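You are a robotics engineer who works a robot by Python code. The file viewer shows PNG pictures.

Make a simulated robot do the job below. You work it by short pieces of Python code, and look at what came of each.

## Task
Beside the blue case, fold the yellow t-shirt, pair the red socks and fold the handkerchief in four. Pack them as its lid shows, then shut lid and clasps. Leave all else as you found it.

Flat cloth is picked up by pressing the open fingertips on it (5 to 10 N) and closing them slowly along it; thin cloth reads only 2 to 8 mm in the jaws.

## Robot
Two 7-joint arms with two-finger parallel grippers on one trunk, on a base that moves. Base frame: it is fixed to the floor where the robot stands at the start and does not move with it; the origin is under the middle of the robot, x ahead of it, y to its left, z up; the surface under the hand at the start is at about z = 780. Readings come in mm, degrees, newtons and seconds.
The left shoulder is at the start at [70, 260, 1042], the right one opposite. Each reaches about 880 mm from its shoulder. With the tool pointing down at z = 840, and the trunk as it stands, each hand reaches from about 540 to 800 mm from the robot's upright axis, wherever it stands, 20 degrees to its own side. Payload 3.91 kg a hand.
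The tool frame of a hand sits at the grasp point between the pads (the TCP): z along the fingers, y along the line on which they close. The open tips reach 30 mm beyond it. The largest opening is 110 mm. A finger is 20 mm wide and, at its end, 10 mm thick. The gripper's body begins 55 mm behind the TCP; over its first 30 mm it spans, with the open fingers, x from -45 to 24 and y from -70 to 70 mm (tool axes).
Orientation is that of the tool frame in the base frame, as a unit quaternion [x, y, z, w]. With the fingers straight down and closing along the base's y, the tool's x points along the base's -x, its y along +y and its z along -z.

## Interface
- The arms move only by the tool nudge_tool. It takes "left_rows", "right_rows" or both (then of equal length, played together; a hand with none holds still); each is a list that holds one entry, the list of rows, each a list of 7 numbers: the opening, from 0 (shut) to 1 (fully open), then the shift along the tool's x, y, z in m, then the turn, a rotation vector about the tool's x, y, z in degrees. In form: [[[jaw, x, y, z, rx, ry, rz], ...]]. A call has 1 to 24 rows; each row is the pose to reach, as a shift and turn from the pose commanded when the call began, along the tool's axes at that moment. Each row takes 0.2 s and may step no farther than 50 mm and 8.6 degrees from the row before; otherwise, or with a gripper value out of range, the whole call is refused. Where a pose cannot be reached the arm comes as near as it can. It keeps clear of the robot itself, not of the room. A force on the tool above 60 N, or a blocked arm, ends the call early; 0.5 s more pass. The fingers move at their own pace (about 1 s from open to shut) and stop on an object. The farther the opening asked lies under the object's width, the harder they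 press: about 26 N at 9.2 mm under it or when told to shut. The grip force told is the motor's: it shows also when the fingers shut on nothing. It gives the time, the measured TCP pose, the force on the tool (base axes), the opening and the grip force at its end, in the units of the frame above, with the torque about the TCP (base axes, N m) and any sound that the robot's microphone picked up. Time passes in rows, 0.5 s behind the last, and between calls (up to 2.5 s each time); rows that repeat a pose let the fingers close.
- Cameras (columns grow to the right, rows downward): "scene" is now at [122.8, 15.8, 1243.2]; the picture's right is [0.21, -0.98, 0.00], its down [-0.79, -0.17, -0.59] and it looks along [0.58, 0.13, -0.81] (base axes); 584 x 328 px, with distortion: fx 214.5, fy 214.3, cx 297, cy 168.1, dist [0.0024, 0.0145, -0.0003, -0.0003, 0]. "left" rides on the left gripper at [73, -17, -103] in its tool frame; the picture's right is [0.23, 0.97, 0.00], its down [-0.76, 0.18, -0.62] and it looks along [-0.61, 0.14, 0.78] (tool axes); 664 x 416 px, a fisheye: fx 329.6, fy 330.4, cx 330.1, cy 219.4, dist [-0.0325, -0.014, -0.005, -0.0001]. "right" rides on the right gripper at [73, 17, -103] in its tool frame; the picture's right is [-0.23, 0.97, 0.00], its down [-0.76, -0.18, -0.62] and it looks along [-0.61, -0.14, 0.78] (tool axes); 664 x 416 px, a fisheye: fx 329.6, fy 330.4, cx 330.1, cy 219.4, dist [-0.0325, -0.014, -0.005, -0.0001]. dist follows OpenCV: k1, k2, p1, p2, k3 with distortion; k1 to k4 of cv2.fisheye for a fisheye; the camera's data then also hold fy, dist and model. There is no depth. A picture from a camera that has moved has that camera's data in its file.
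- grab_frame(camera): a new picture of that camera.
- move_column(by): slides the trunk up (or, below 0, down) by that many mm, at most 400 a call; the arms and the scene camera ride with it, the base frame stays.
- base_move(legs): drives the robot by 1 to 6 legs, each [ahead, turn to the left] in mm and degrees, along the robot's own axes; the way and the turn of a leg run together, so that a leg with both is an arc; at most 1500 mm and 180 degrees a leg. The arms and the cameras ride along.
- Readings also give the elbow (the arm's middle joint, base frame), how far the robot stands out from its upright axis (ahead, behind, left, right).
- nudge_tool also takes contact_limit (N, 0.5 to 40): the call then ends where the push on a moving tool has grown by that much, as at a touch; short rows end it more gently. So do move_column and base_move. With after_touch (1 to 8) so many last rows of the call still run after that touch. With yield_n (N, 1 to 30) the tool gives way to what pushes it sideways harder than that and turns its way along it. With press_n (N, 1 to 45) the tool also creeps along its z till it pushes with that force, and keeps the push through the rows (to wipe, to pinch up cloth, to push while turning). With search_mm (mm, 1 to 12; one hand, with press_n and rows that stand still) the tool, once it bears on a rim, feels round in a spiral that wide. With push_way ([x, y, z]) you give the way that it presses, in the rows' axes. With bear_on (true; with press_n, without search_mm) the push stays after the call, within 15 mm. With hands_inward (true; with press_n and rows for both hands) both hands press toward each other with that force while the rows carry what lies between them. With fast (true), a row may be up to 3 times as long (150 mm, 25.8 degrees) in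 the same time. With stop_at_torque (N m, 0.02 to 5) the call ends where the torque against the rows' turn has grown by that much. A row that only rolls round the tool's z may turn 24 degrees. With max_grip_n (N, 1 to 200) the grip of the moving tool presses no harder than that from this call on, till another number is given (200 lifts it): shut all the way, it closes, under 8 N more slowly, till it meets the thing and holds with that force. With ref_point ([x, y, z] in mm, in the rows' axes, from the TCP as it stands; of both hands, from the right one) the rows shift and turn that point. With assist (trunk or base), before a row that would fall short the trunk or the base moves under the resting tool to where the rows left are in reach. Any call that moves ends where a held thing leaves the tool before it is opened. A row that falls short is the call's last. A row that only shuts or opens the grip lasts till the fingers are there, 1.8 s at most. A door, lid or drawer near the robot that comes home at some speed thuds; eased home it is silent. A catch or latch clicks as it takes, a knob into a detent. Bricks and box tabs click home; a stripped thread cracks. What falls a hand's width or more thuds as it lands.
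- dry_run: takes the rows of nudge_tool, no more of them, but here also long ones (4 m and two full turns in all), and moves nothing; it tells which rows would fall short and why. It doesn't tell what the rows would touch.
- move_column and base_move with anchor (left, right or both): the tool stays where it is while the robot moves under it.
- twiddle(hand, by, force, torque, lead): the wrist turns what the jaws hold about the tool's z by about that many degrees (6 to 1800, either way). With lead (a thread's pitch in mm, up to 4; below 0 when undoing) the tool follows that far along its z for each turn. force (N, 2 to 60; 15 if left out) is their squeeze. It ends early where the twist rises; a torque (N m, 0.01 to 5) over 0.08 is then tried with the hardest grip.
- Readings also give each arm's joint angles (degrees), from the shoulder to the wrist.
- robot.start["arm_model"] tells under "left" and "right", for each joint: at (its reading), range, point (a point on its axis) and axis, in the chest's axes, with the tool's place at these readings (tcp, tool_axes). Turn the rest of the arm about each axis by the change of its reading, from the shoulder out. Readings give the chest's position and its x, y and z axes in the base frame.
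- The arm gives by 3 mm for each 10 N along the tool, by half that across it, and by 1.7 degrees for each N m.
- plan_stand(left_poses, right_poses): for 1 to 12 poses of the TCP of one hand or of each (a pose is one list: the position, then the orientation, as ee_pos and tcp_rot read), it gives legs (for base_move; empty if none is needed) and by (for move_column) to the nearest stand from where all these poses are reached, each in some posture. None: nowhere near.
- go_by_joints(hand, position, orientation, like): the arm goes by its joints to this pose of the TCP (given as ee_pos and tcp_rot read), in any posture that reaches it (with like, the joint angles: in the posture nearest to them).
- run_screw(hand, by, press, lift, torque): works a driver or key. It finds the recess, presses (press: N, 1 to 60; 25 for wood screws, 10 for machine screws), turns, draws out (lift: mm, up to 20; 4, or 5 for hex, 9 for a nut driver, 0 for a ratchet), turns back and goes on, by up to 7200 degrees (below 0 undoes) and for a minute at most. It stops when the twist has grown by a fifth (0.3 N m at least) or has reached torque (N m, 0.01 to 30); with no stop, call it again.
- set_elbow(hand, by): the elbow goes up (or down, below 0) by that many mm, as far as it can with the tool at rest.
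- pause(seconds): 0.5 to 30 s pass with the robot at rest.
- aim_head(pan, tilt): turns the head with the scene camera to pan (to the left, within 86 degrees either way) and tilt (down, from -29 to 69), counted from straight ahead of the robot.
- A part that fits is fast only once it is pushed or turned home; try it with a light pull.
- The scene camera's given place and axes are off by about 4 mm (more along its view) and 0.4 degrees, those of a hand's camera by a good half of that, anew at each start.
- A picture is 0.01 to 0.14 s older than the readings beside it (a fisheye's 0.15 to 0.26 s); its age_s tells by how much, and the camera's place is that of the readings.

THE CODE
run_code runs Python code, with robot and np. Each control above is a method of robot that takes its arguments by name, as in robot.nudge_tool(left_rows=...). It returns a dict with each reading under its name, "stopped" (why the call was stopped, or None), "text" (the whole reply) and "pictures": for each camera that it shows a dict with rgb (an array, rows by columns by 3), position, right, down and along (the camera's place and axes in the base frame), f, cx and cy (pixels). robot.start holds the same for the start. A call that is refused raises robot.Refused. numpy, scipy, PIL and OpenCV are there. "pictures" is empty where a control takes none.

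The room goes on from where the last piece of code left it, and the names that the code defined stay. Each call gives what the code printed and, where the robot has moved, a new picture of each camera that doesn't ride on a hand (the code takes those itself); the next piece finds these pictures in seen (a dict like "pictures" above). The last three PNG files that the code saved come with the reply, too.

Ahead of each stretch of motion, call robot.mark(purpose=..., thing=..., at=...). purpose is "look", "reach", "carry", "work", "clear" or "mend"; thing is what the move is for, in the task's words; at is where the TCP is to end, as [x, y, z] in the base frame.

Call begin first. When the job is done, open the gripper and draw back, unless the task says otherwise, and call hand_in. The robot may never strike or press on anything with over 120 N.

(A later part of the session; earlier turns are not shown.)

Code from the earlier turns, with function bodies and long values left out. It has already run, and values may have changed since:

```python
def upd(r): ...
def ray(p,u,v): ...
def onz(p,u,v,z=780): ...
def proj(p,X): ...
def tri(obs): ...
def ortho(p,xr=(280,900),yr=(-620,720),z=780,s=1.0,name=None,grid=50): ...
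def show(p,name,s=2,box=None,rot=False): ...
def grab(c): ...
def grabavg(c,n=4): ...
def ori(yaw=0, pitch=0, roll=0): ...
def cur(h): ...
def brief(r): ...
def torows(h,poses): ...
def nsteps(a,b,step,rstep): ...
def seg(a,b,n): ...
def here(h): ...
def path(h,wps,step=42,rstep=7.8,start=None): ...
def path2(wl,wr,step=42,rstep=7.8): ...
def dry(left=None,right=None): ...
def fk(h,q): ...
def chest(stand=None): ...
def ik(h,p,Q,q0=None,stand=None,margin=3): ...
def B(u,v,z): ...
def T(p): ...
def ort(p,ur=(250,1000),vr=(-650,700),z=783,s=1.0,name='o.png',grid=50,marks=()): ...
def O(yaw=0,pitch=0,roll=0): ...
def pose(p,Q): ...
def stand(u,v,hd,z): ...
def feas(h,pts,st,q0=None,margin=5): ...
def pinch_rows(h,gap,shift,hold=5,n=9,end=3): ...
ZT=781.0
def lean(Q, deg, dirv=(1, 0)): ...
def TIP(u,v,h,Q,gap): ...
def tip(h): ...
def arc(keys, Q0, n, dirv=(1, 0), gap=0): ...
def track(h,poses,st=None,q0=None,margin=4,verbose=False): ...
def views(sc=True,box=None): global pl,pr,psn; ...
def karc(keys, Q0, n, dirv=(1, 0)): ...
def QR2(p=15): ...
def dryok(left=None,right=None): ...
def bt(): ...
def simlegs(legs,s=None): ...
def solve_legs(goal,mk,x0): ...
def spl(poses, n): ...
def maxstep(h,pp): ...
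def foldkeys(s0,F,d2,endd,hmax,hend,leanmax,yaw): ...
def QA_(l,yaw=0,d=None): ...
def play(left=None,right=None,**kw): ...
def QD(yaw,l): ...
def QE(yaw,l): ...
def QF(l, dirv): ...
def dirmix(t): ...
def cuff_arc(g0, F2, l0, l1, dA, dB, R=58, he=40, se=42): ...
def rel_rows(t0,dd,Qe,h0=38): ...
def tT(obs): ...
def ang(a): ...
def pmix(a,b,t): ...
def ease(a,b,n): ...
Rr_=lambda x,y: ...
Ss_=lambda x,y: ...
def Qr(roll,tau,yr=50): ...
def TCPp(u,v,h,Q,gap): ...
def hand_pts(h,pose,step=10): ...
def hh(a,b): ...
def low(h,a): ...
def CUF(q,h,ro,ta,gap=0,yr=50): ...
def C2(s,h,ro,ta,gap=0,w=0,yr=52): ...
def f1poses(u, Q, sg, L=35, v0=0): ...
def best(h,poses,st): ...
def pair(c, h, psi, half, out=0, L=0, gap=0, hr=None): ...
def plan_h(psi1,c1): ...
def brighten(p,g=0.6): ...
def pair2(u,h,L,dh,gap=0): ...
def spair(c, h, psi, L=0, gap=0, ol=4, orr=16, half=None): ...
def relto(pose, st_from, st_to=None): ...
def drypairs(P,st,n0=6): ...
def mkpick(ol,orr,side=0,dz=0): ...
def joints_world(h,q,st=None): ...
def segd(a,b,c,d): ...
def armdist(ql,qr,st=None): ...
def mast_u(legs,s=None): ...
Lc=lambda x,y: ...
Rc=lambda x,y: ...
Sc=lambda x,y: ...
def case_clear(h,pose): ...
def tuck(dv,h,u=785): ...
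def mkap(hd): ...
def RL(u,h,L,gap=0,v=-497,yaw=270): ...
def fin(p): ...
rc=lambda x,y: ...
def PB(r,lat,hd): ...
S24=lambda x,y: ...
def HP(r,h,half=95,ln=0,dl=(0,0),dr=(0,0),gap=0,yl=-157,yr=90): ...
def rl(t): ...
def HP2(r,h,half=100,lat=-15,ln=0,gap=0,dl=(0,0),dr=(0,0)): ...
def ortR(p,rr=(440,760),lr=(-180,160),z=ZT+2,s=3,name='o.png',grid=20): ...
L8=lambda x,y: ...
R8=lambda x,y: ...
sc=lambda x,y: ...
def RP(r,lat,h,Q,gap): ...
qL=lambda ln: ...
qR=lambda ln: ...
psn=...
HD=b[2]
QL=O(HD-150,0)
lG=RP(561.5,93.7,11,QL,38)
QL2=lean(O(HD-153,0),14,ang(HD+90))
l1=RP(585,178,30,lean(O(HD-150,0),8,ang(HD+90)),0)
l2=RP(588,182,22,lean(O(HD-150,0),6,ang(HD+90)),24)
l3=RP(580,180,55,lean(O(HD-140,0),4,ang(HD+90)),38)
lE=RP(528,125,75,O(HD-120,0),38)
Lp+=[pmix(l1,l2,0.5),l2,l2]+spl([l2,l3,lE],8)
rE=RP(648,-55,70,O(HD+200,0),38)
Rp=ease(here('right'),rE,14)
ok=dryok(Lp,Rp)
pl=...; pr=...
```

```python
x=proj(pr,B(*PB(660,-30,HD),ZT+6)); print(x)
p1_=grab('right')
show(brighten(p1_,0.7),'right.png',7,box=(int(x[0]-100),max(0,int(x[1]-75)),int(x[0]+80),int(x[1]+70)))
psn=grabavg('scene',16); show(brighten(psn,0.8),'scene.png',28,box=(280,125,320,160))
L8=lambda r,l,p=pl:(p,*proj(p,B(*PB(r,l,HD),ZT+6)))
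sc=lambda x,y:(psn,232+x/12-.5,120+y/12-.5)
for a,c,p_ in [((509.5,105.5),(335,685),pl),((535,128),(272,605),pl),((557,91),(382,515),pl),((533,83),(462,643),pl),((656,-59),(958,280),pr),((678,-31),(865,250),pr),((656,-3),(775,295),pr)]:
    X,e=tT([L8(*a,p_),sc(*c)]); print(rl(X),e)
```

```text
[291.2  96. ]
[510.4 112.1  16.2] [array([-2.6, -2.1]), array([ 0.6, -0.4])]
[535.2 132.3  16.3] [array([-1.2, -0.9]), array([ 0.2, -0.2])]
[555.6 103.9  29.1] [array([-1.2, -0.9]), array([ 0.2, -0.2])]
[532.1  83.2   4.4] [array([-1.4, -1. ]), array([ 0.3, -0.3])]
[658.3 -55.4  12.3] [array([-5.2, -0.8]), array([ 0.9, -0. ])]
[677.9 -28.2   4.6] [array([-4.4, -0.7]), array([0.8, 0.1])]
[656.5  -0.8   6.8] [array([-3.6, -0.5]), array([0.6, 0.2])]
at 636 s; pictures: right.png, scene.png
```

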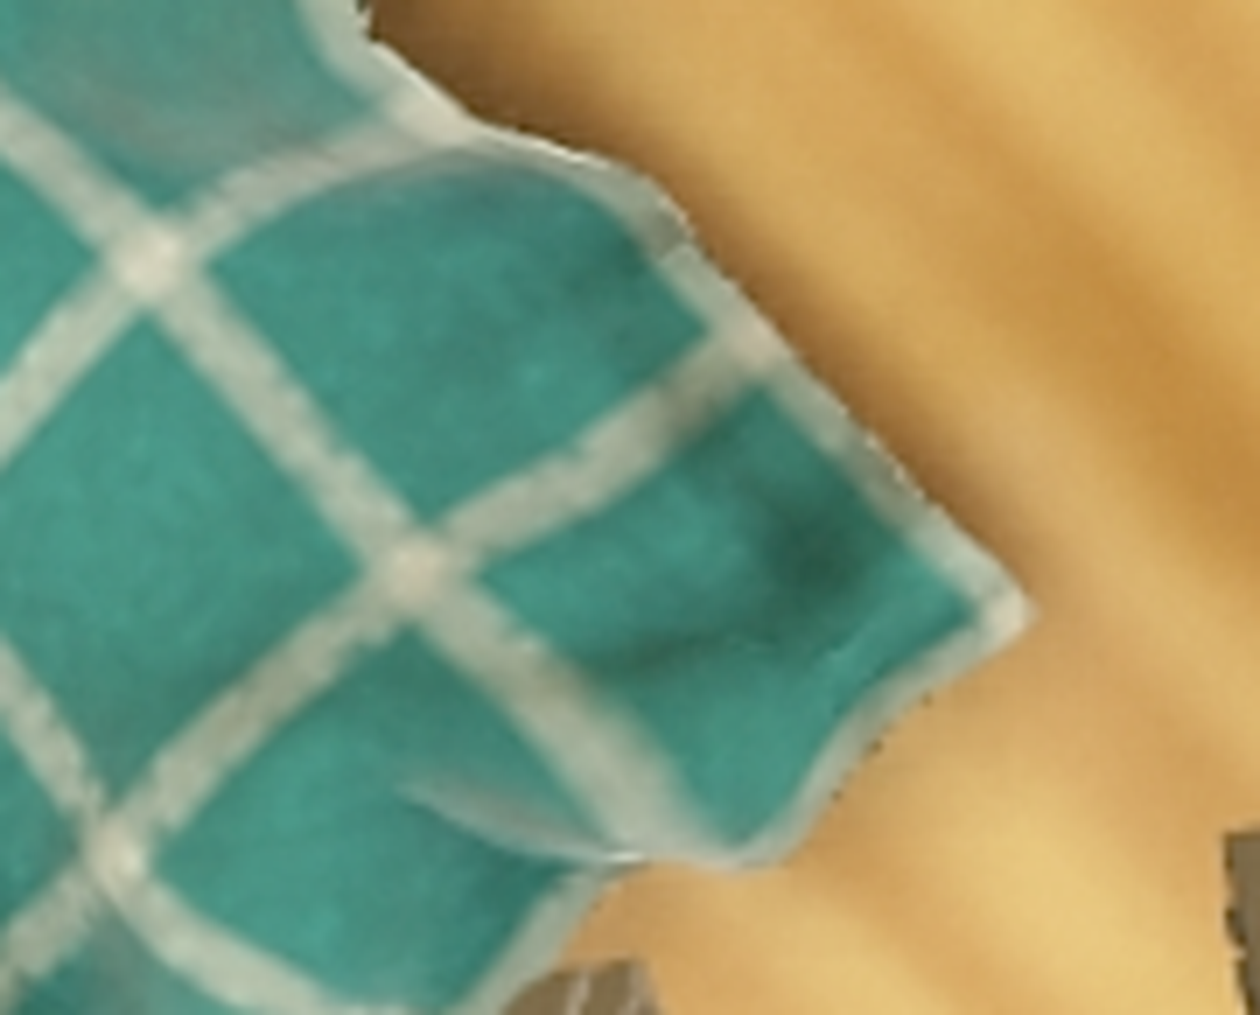

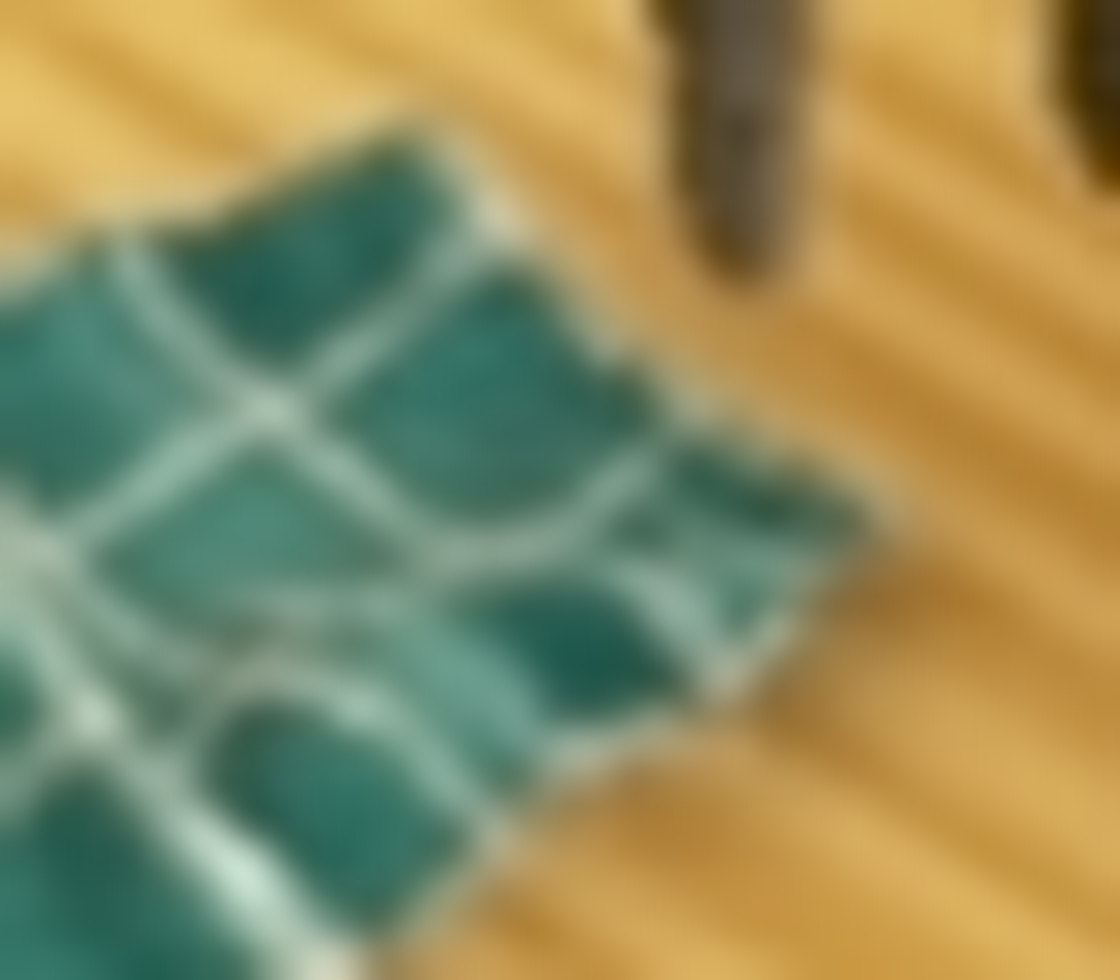

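```python
QL=O(HD-117,0); QRr=O(HD+202,0)
lG=RP(518,106,12,QL,38); rG=RP(652.5,-47,10,QRr,38)
Lp=spl([here('left'),RP(519,108,42,QL,38),lG],7); Rp=spl([here('right'),RP(652,-48,40,QRr,38),rG],7)
print([round(hh(x,y)) for x,y in zip(Lp,Rp)])
ok=dryok(Lp,Rp); print(ok)
if ok[0]:
    robot.mark(purpose='reach',thing='handkerchief',at=[round(float(x)) for x in rG[0]])
    r=play(Lp,Rp,quiet=True); views(box=(225,110,355,195))
```

```text
[52, 47, 44, 42, 42, 41, 41]
(True, '')
at 639 s; pictures: scene, left.png, right.png, scene.png
```

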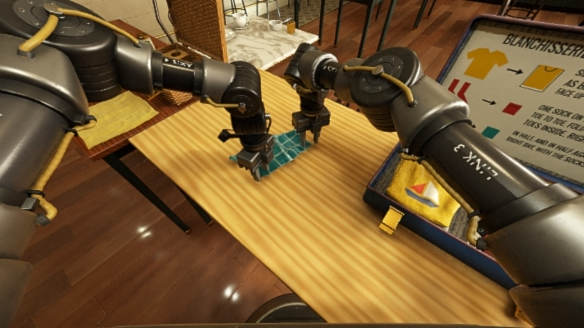

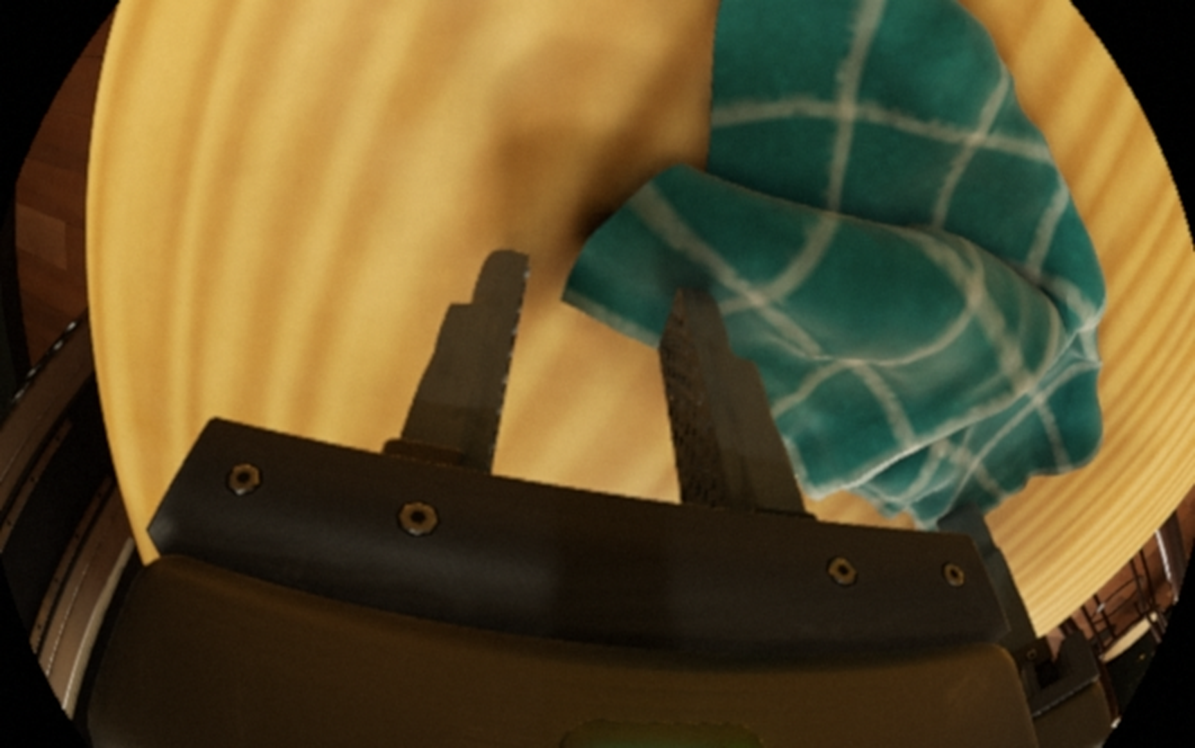

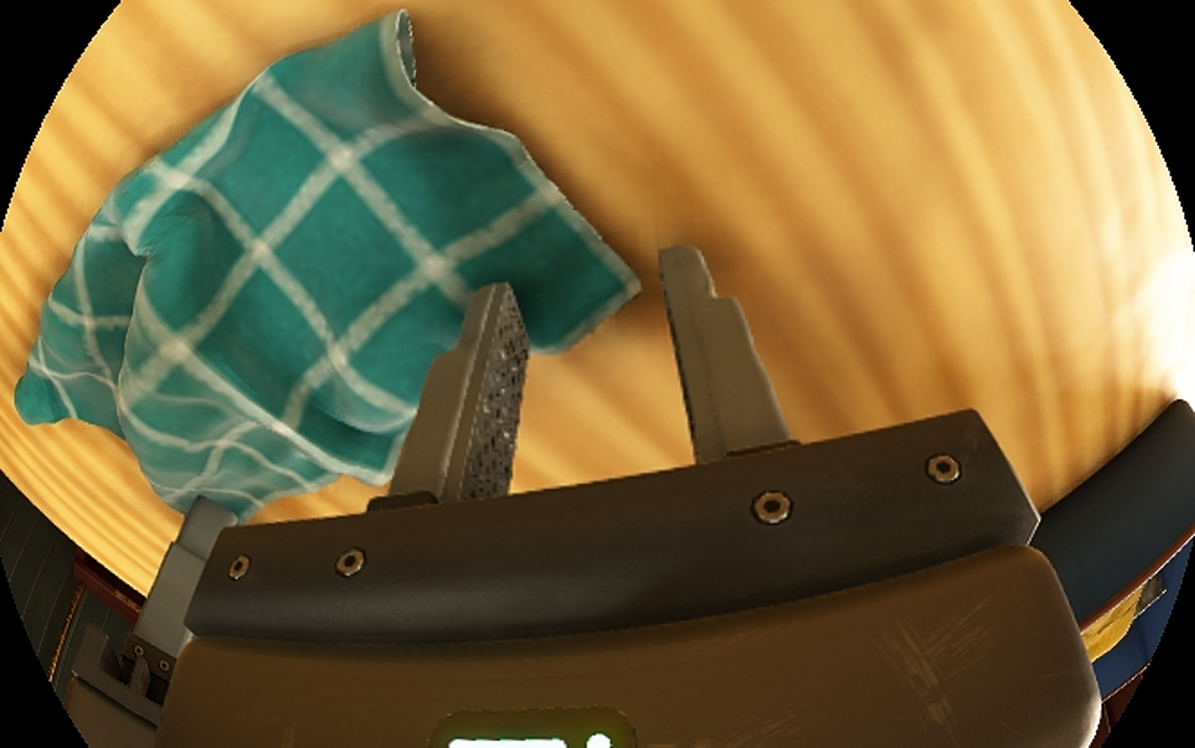

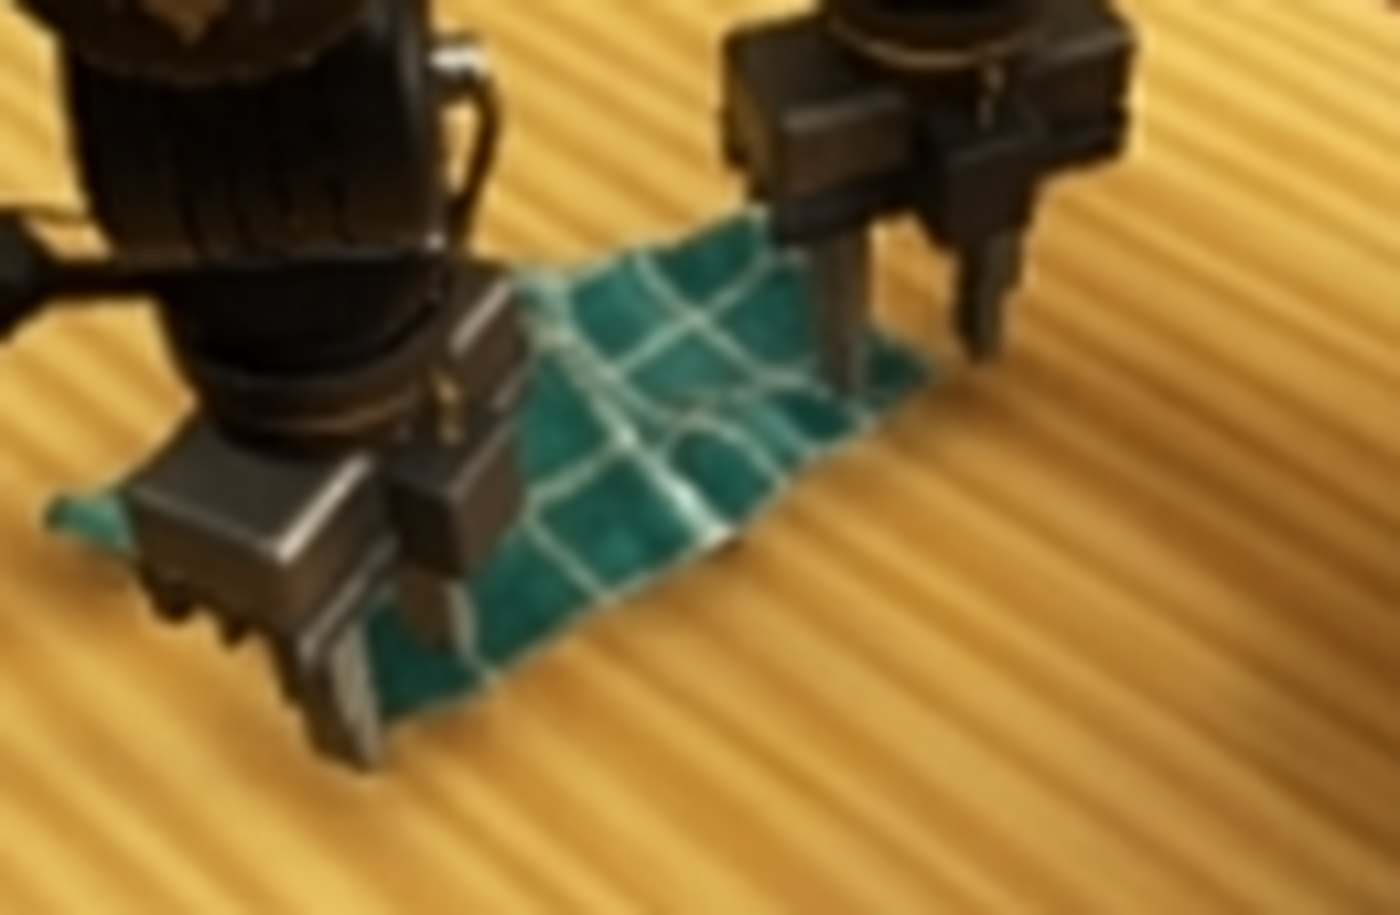

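```python
for k in (6,4,2):
    Lp=pinch_rows('left',38,tuple(k*np.array(ang(HD-27))),hold=6,n=8); Rp=pinch_rows('right',38,tuple(k*np.array(ang(HD+112))),hold=6,n=8)
    ok=dryok(Lp,Rp); print(k,ok)
    if ok[0]:
        robot.mark(purpose='work',thing='handkerchief',at=[round(float(x)) for x in cur('right')[0]])
        r=play(Lp,Rp,press_n=7); print(rl(tip('left')),rl(tip('right'))); views(box=(225,110,355,195)); break
```

```text
6 (True, '')
t=649.9 stopped=None
 left p=[444.2, 209.1, 811.4] q=[0.558, 0.83, 0.003, 0.0] F=[0.0, 0.0, 7.6] gap=1.6 grip=15.2 J=[98.7, 10.9, -117.1, 93.5, -64.1, 6.7, 55.2]
 right p=[635.9, 210.9, 811.4] q=[0.815, 0.58, 0.004, 0.001] F=[0.0, -0.1, 7.5] gap=2.9 grip=3.0 J=[92.1, -14.3, -129.6, 34.2, -66.5, 33.0, -56.8]
  >left joints allow a turn about the tool's z of: [240.0, -120.0]
  >right joints allow a turn about the tool's z of: [240.0, -130.0]
[523.3 102.4   0.4] [650.2 -41.5   0.4]
at 650 s; pictures: scene, left.png, right.png, scene.png
```

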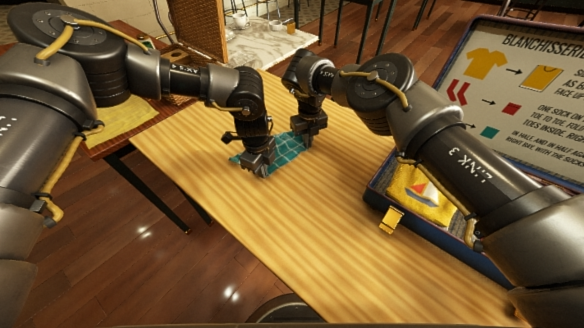

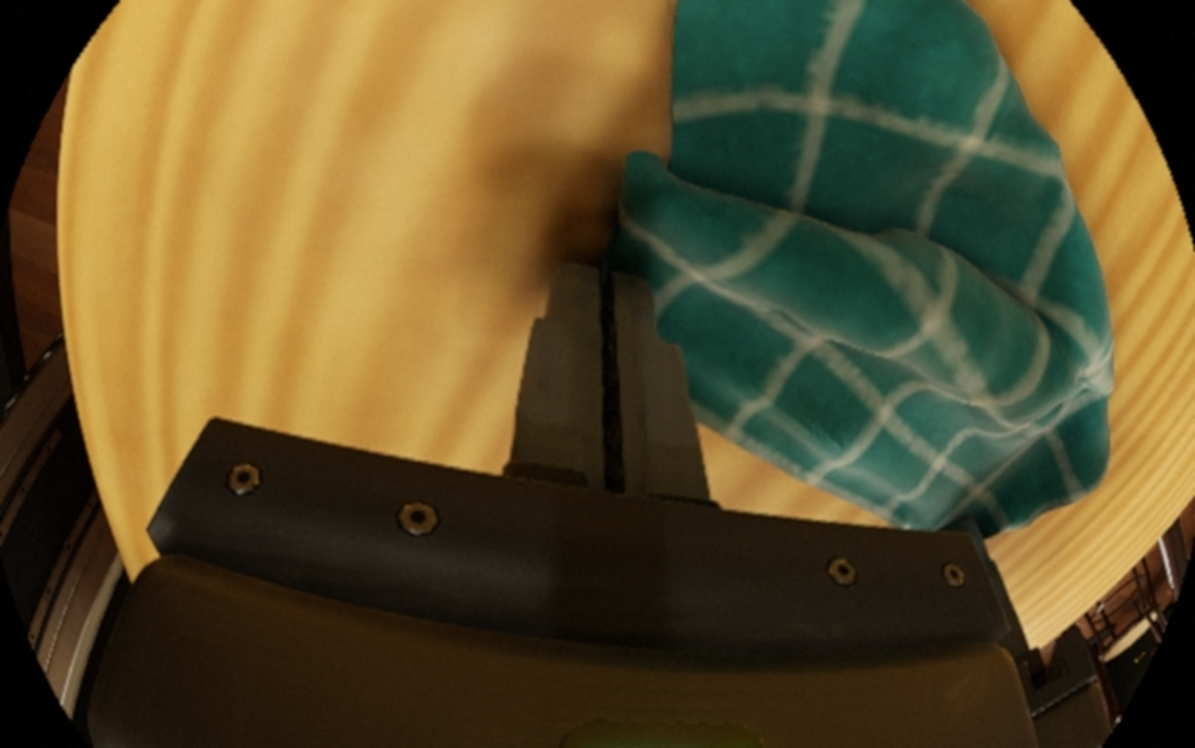

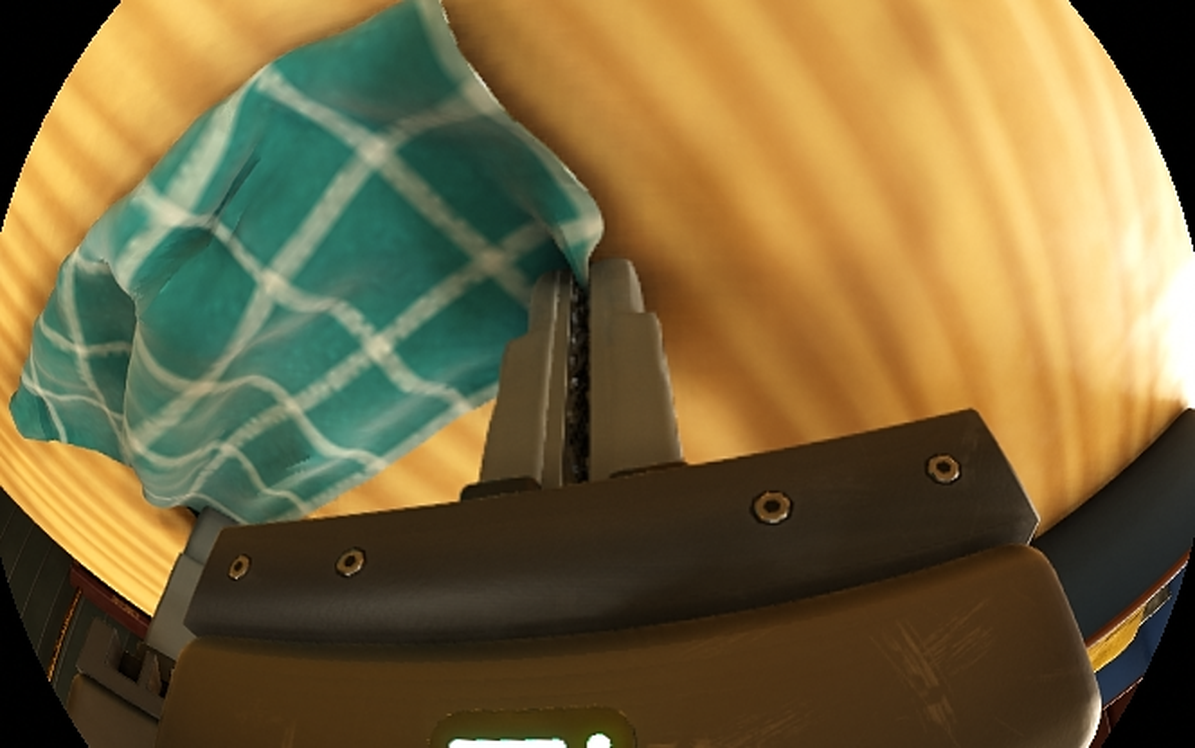

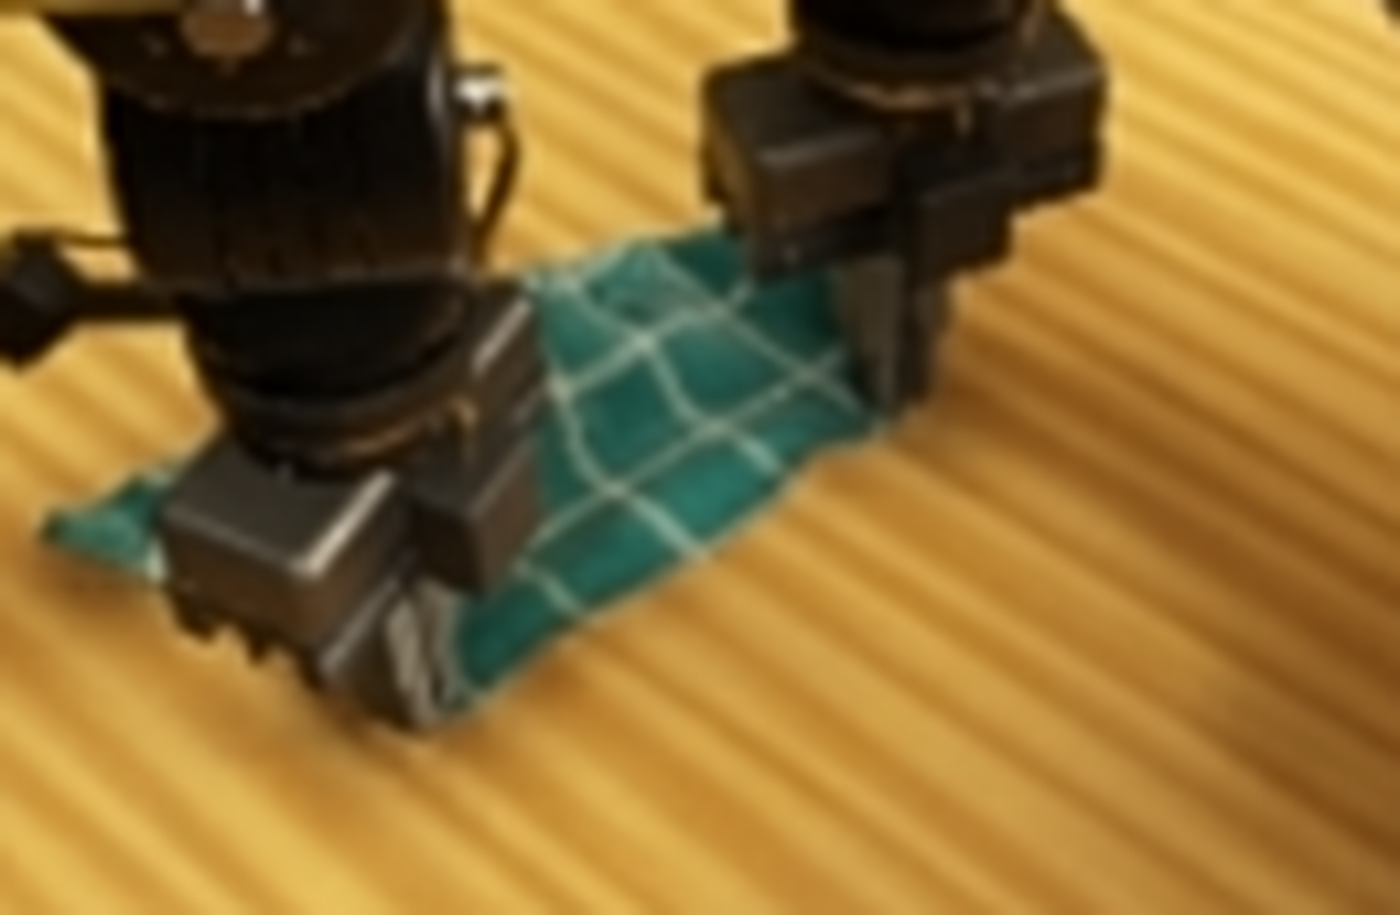

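```python
def PAIR(r,lat,h,rot,half=96,ln=0,gap=0,dl=0,dr=0,out=0):
    # rot: direction of the held edge relative to lateral
    a=np.radians(rot); e=np.array([-np.sin(a),np.cos(a)])
    ql=lean(lean(O(HD-158.5+rot,0),out,ang(HD+90+rot)),ln,ang(HD+180)); qr=lean(lean(O(HD+160.5+rot,0),out,ang(HD-90+rot)),ln,ang(HD+180))
    return RP(r+e[0]*half+dl,lat+e[1]*half,h,ql,gap),RP(r-e[0]*half+dr,lat-e[1]*half,h,qr,gap)
W=[PAIR(585,30,12,41,95.5,out=0.5),PAIR(572,26,55,36,95.5,out=2),PAIR(545,18,130,22,96,out=3),PAIR(512,6,205,7,96,out=3),PAIR(490,0,255,0,96,out=3)]
Lp=spl([here('left')]+[w[0] for w in W],18); Rp=spl([here('right')]+[w[1] for w in W],18)
Lp=[(p,q,0) for p,q,_ in Lp]; Rp=[(p,q,0) for p,q,_ in Rp]
print([round(hh(x,y)) for x,y in zip(Lp,Rp)])
ok=dryok(Lp,Rp); print(ok)
if ok[0]:
    robot.mark(purpose='work',thing='handkerchief',at=[round(float(x)) for x in Rp[-1][0]])
    r=play(Lp,Rp); print(rl(tip('left')),rl(tip('right'))); views(box=(200,60,390,220))
```

```text
[29, 29, 30, 30, 31, 33, 34, 35, 37, 38, 39, 38, 38, 38, 39, 39, 39, 39]
(True, '')
t=654.4 stopped=None
 left p=[426.5, 182.5, 1062.6] q=[0.816, 0.578, 0.005, 0.026] F=[-0.1, -0.3, -0.2] gap=1.6 grip=15.5 J=[128.2, 14.9, -110.0, 101.7, -69.5, 34.5, 19.0]
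 right p=[574.4, 54.2, 1063.0] q=[0.966, 0.256, -0.019, -0.022] F=[-0.2, -0.4, 0.0] gap=1.9 grip=26.2 J=[127.4, 14.4, -108.7, 101.1, -70.5, 34.3, 17.0]
  >left joints allow a turn about the tool's z of: [200.0, -150.0]
  >right joints allow a turn about the tool's z of: [150.0, -200.0]
[491.3  96.8 251.6] [491.  -95.7 252.1]
at 655 s; pictures: scene, left.png, right.png, scene.png
```

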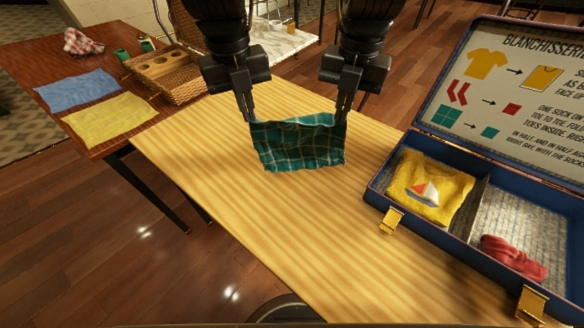

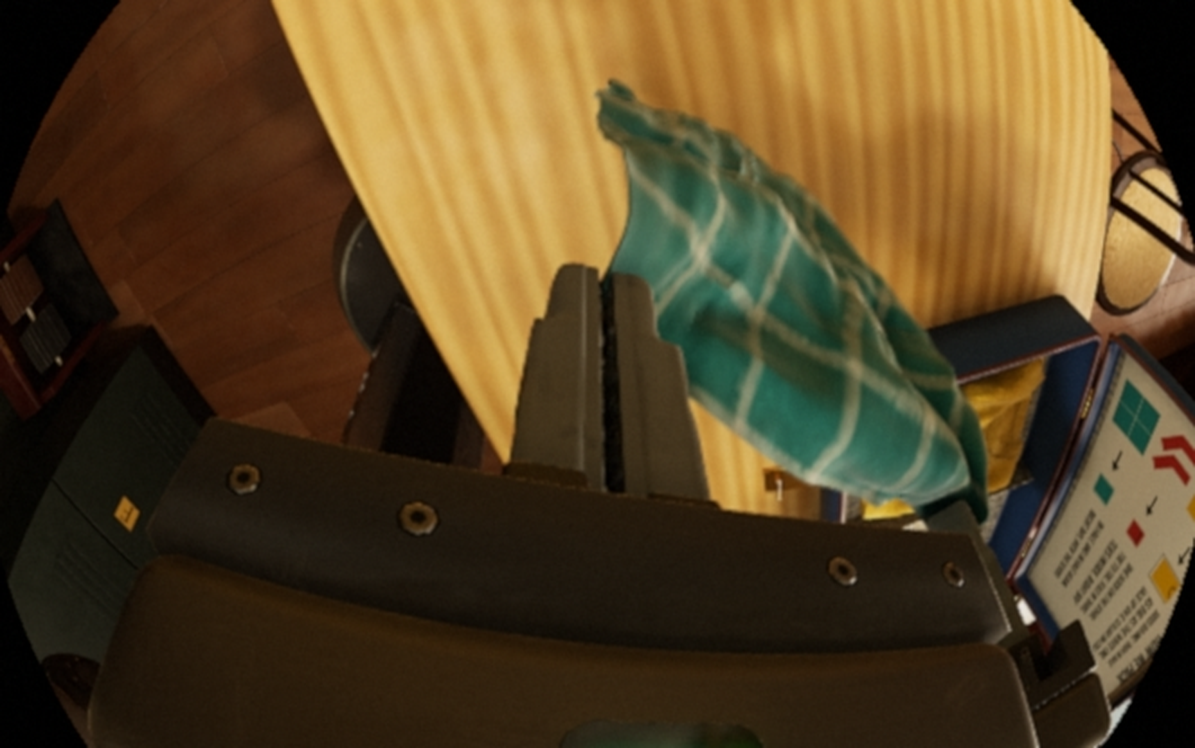

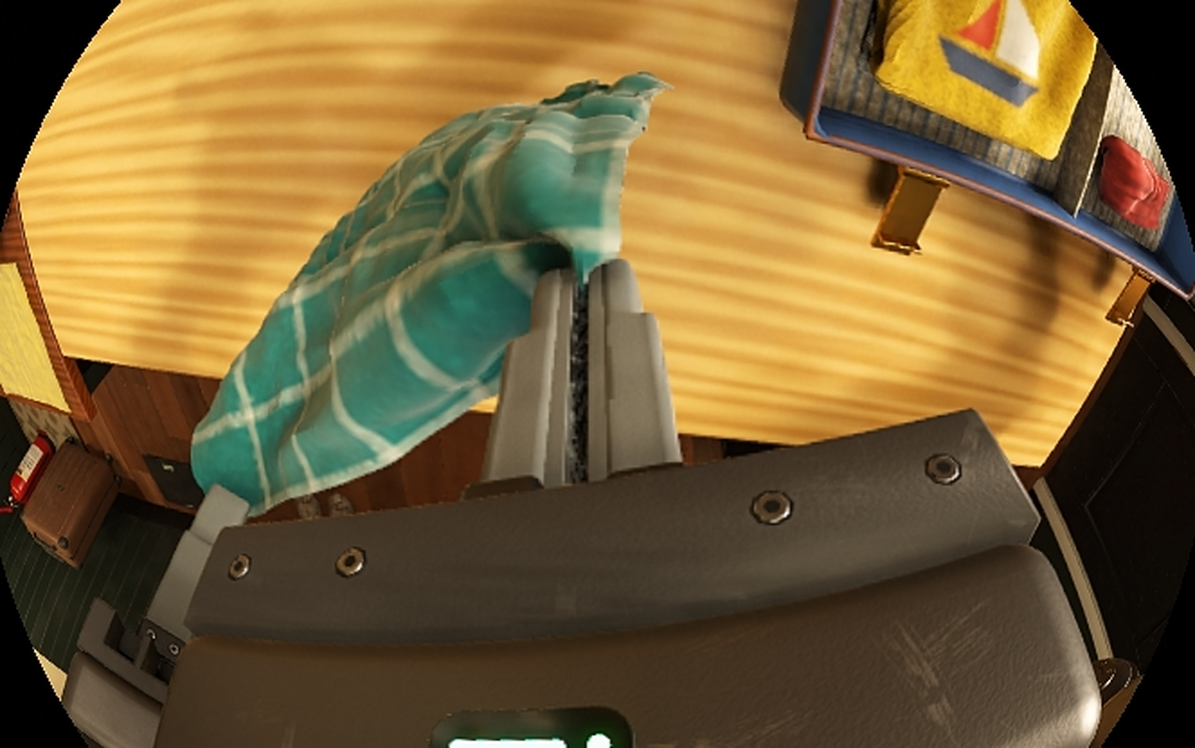

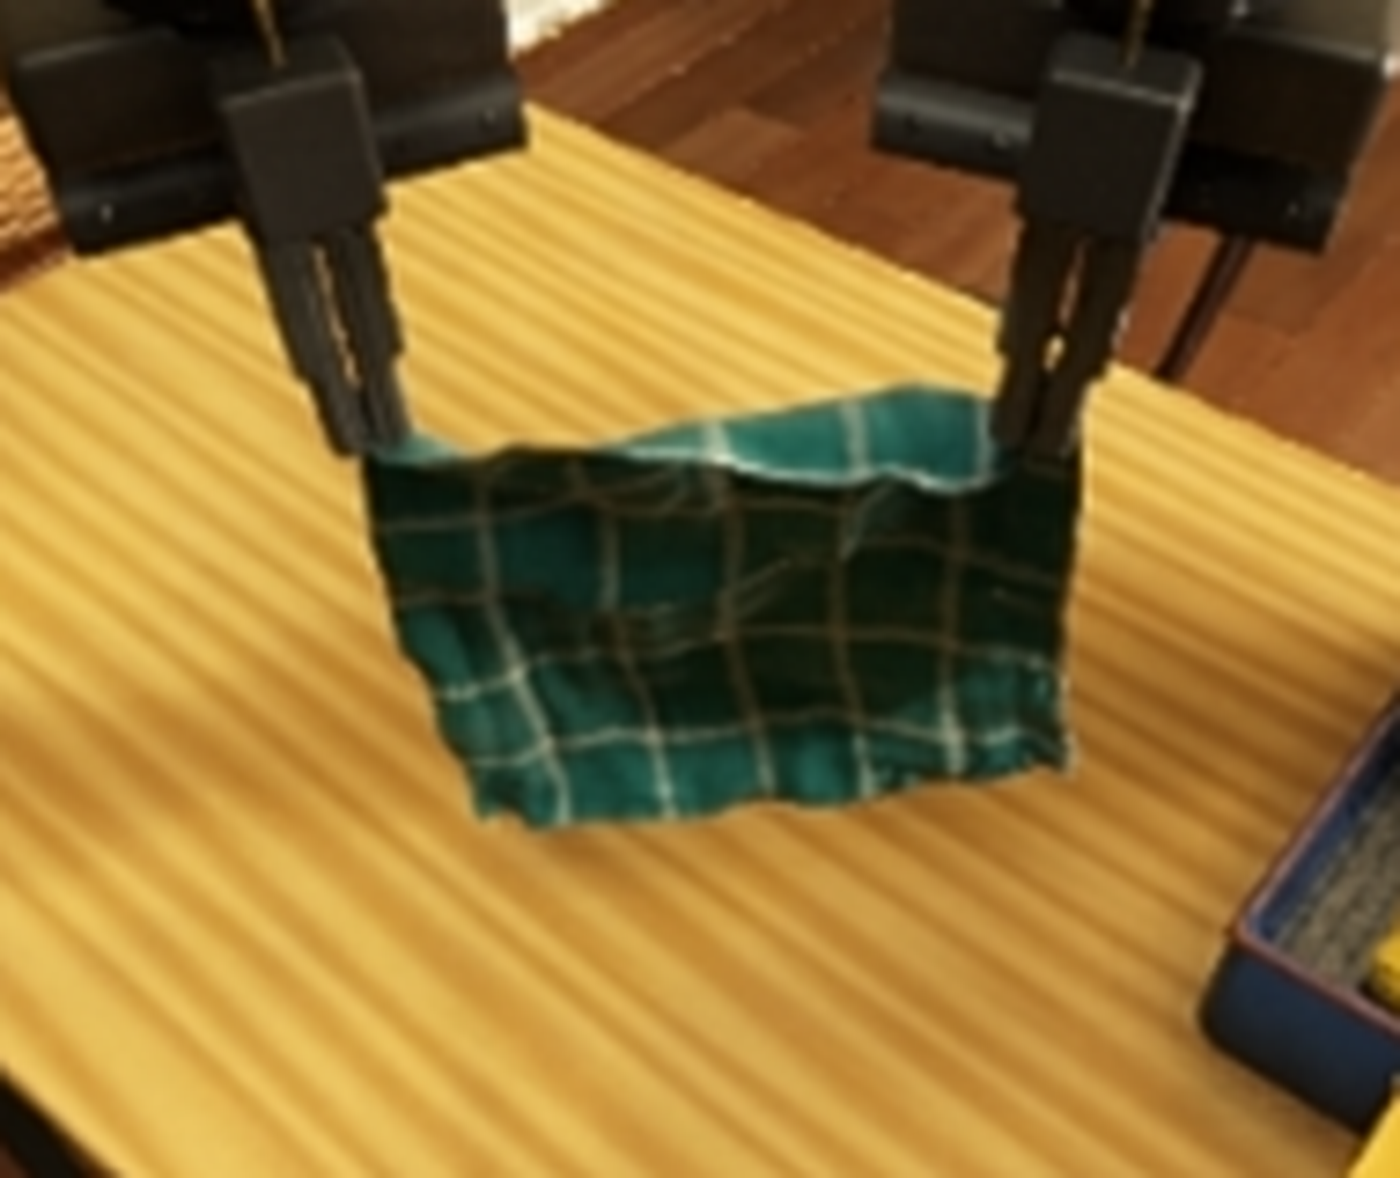

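```python
def PAIR2(r,lat,h,ln,dhr=0,dl=0,dr=0,half=97.5,gap=0):
    a_,b_=PAIR(r,lat,h,0,half,ln,gap,dl,dr,3); return a_,(b_[0]+[0,0,dhr],b_[1],b_[2])
W=[PAIR2(488,-6,238,1,-8),PAIR2(538,-10,203,3,-8),PAIR2(606,-10,162,6,-8),PAIR2(660,-10,124,9,-8),PAIR2(682,-10,104,11,-8)]
Lp=spl([here('left')]+[w[0] for w in W],18); Rp=spl([here('right')]+[w[1] for w in W],18)
Lp=[(p,q,0) for p,q,_ in Lp]; Rp=[(p,q,0) for p,q,_ in Rp]
ok=dryok(Lp,Rp); print(ok)
if ok[0]:
    robot.mark(purpose='work',thing='handkerchief',at=[round(float(x)) for x in Rp[-1][0]])
    r=play(Lp,Rp); print(rl(tip('left')),rl(tip('right'))); views(box=(230,80,370,200))
    psn=grabavg('scene',8); ortR(psn)
```

```text
(True, '')
t=659.0 stopped=None
 left p=[554.4, 316.8, 914.0] q=[0.812, 0.575, 0.098, 0.002] F=[0.2, -0.2, -0.4] gap=1.6 grip=15.3 J=[107.9, 1.4, -126.2, 62.8, -57.2, 23.3, -2.1]
 right p=[705.4, 186.4, 906.9] q=[0.961, 0.258, 0.065, -0.074] F=[-0.2, -0.3, 0.1] gap=1.9 grip=26.3 J=[107.1, 3.7, -125.3, 64.1, -57.7, 21.4, -5.8]
  >left joints allow a turn about the tool's z of: [180.0, -190.0]
  >right joints allow a turn about the tool's z of: [190.0, -180.0]
[682.3  88.1 103.6] [ 682.6 -108.4   96.5]
at 659 s; pictures: scene, right.png, scene.png, o.png
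```

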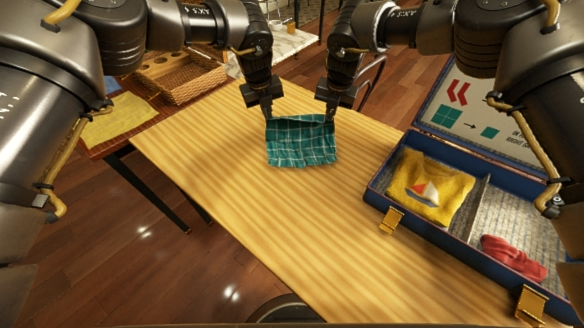

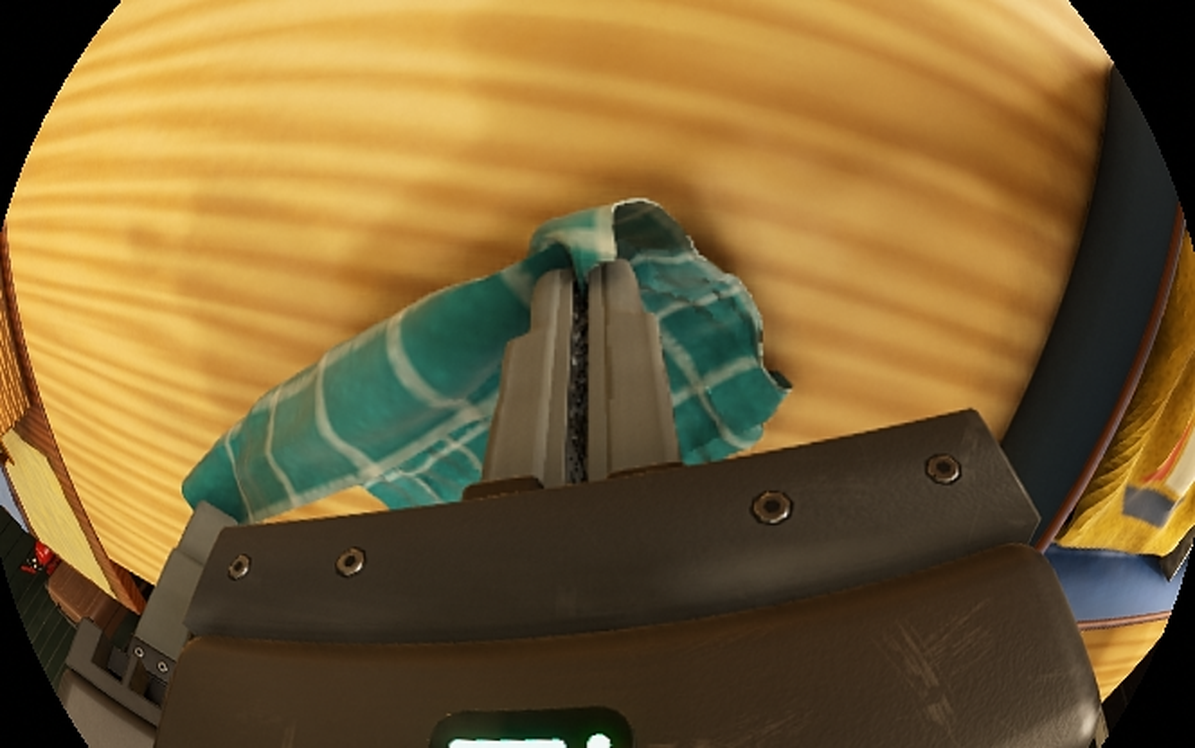

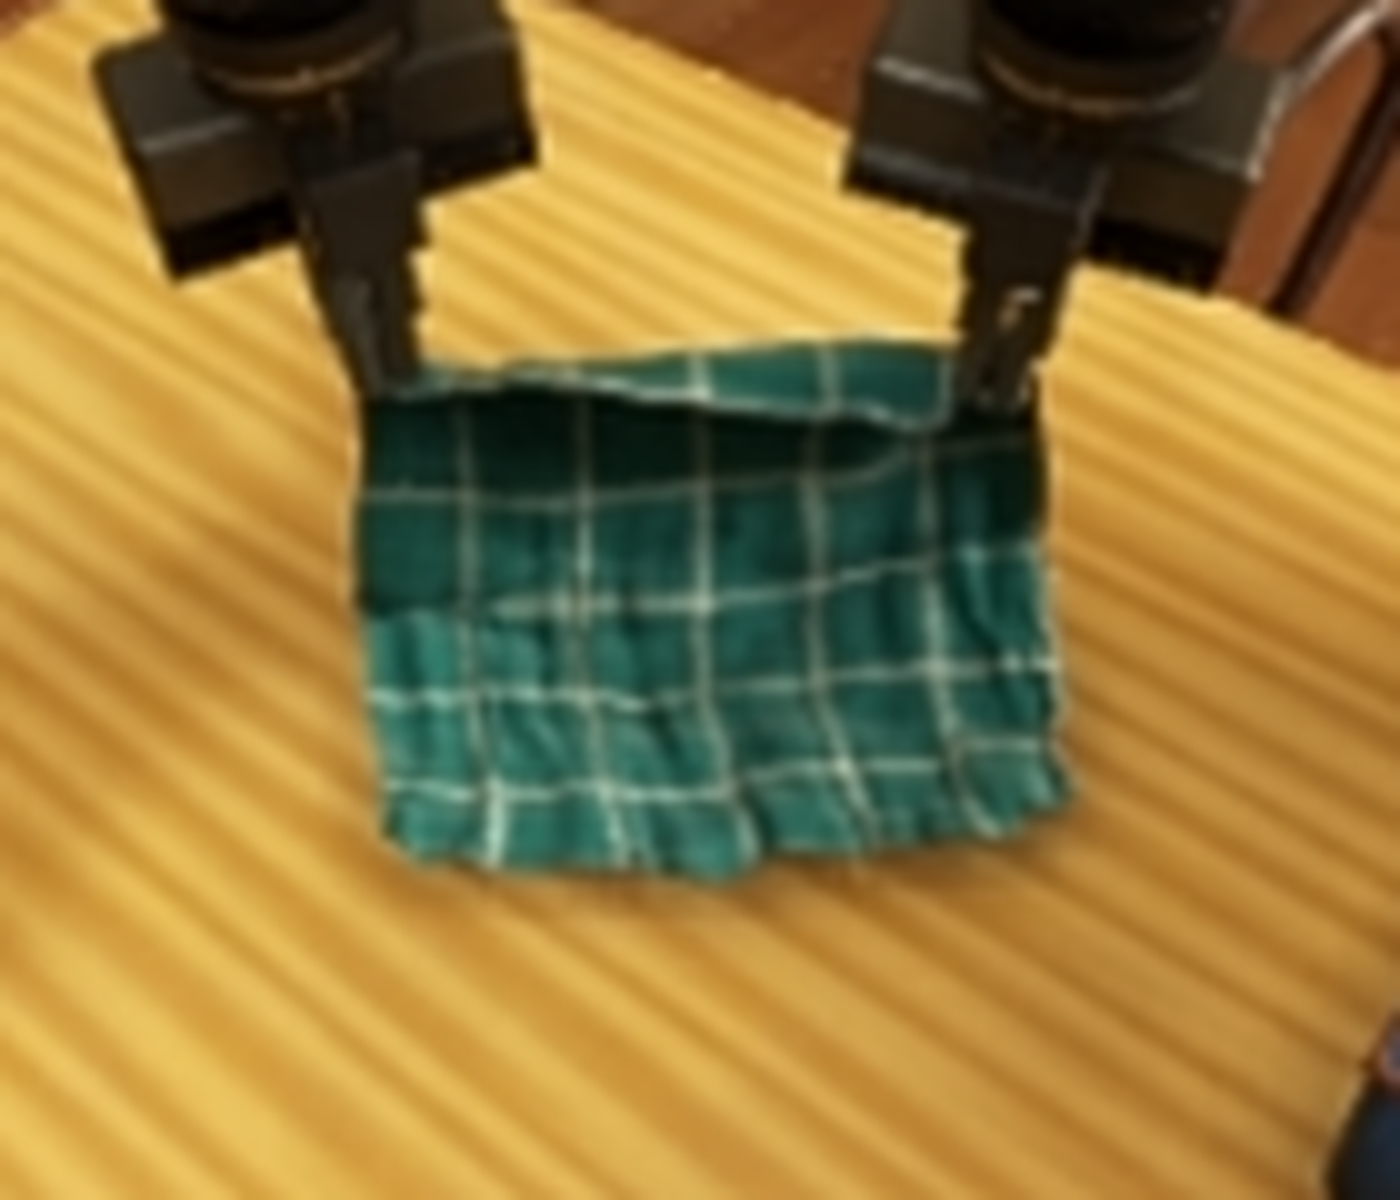

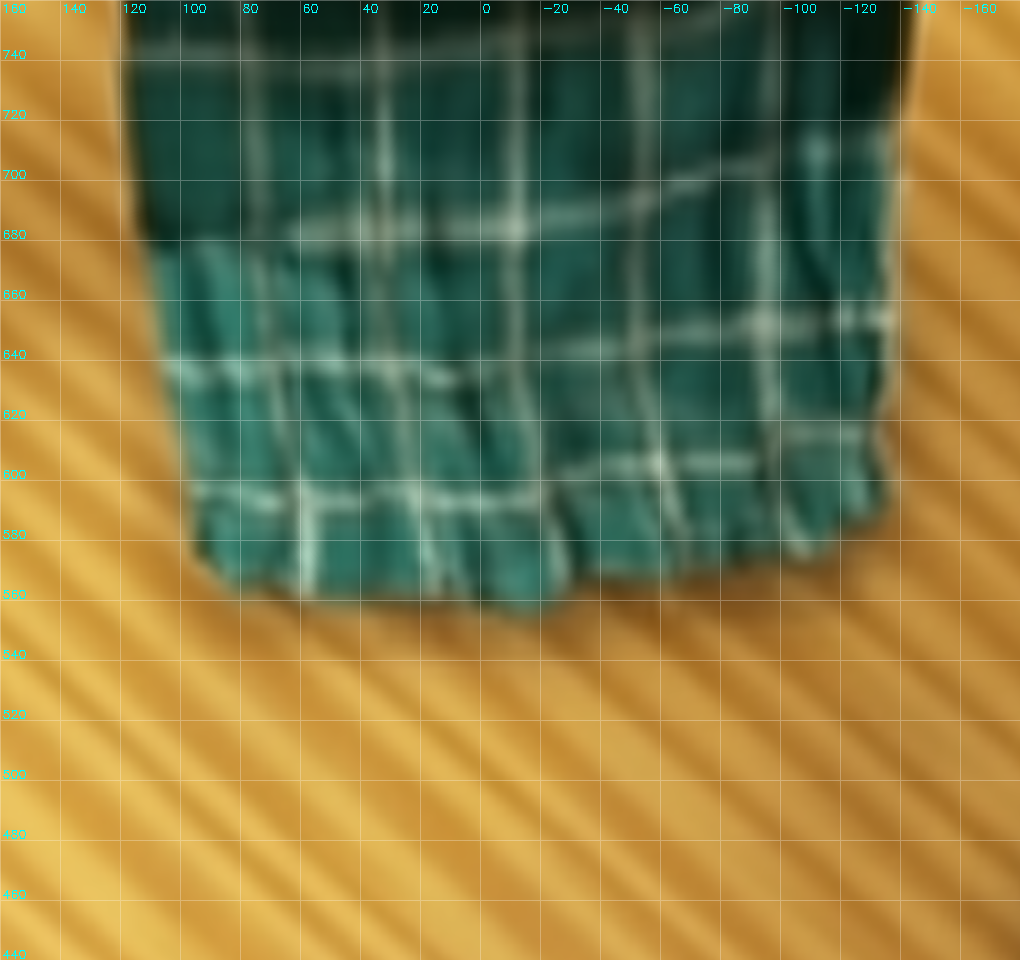

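```python
pl=grabavg('left',6); pr=grabavg('right',6)
ortR(pr,(520,720),(-160,130),ZT+4,4,'right.png')
ortR(pl,(520,720),(-160,130),ZT+4,4,'left.png')
```

```text
at 659 s; pictures: right.png, left.png
```

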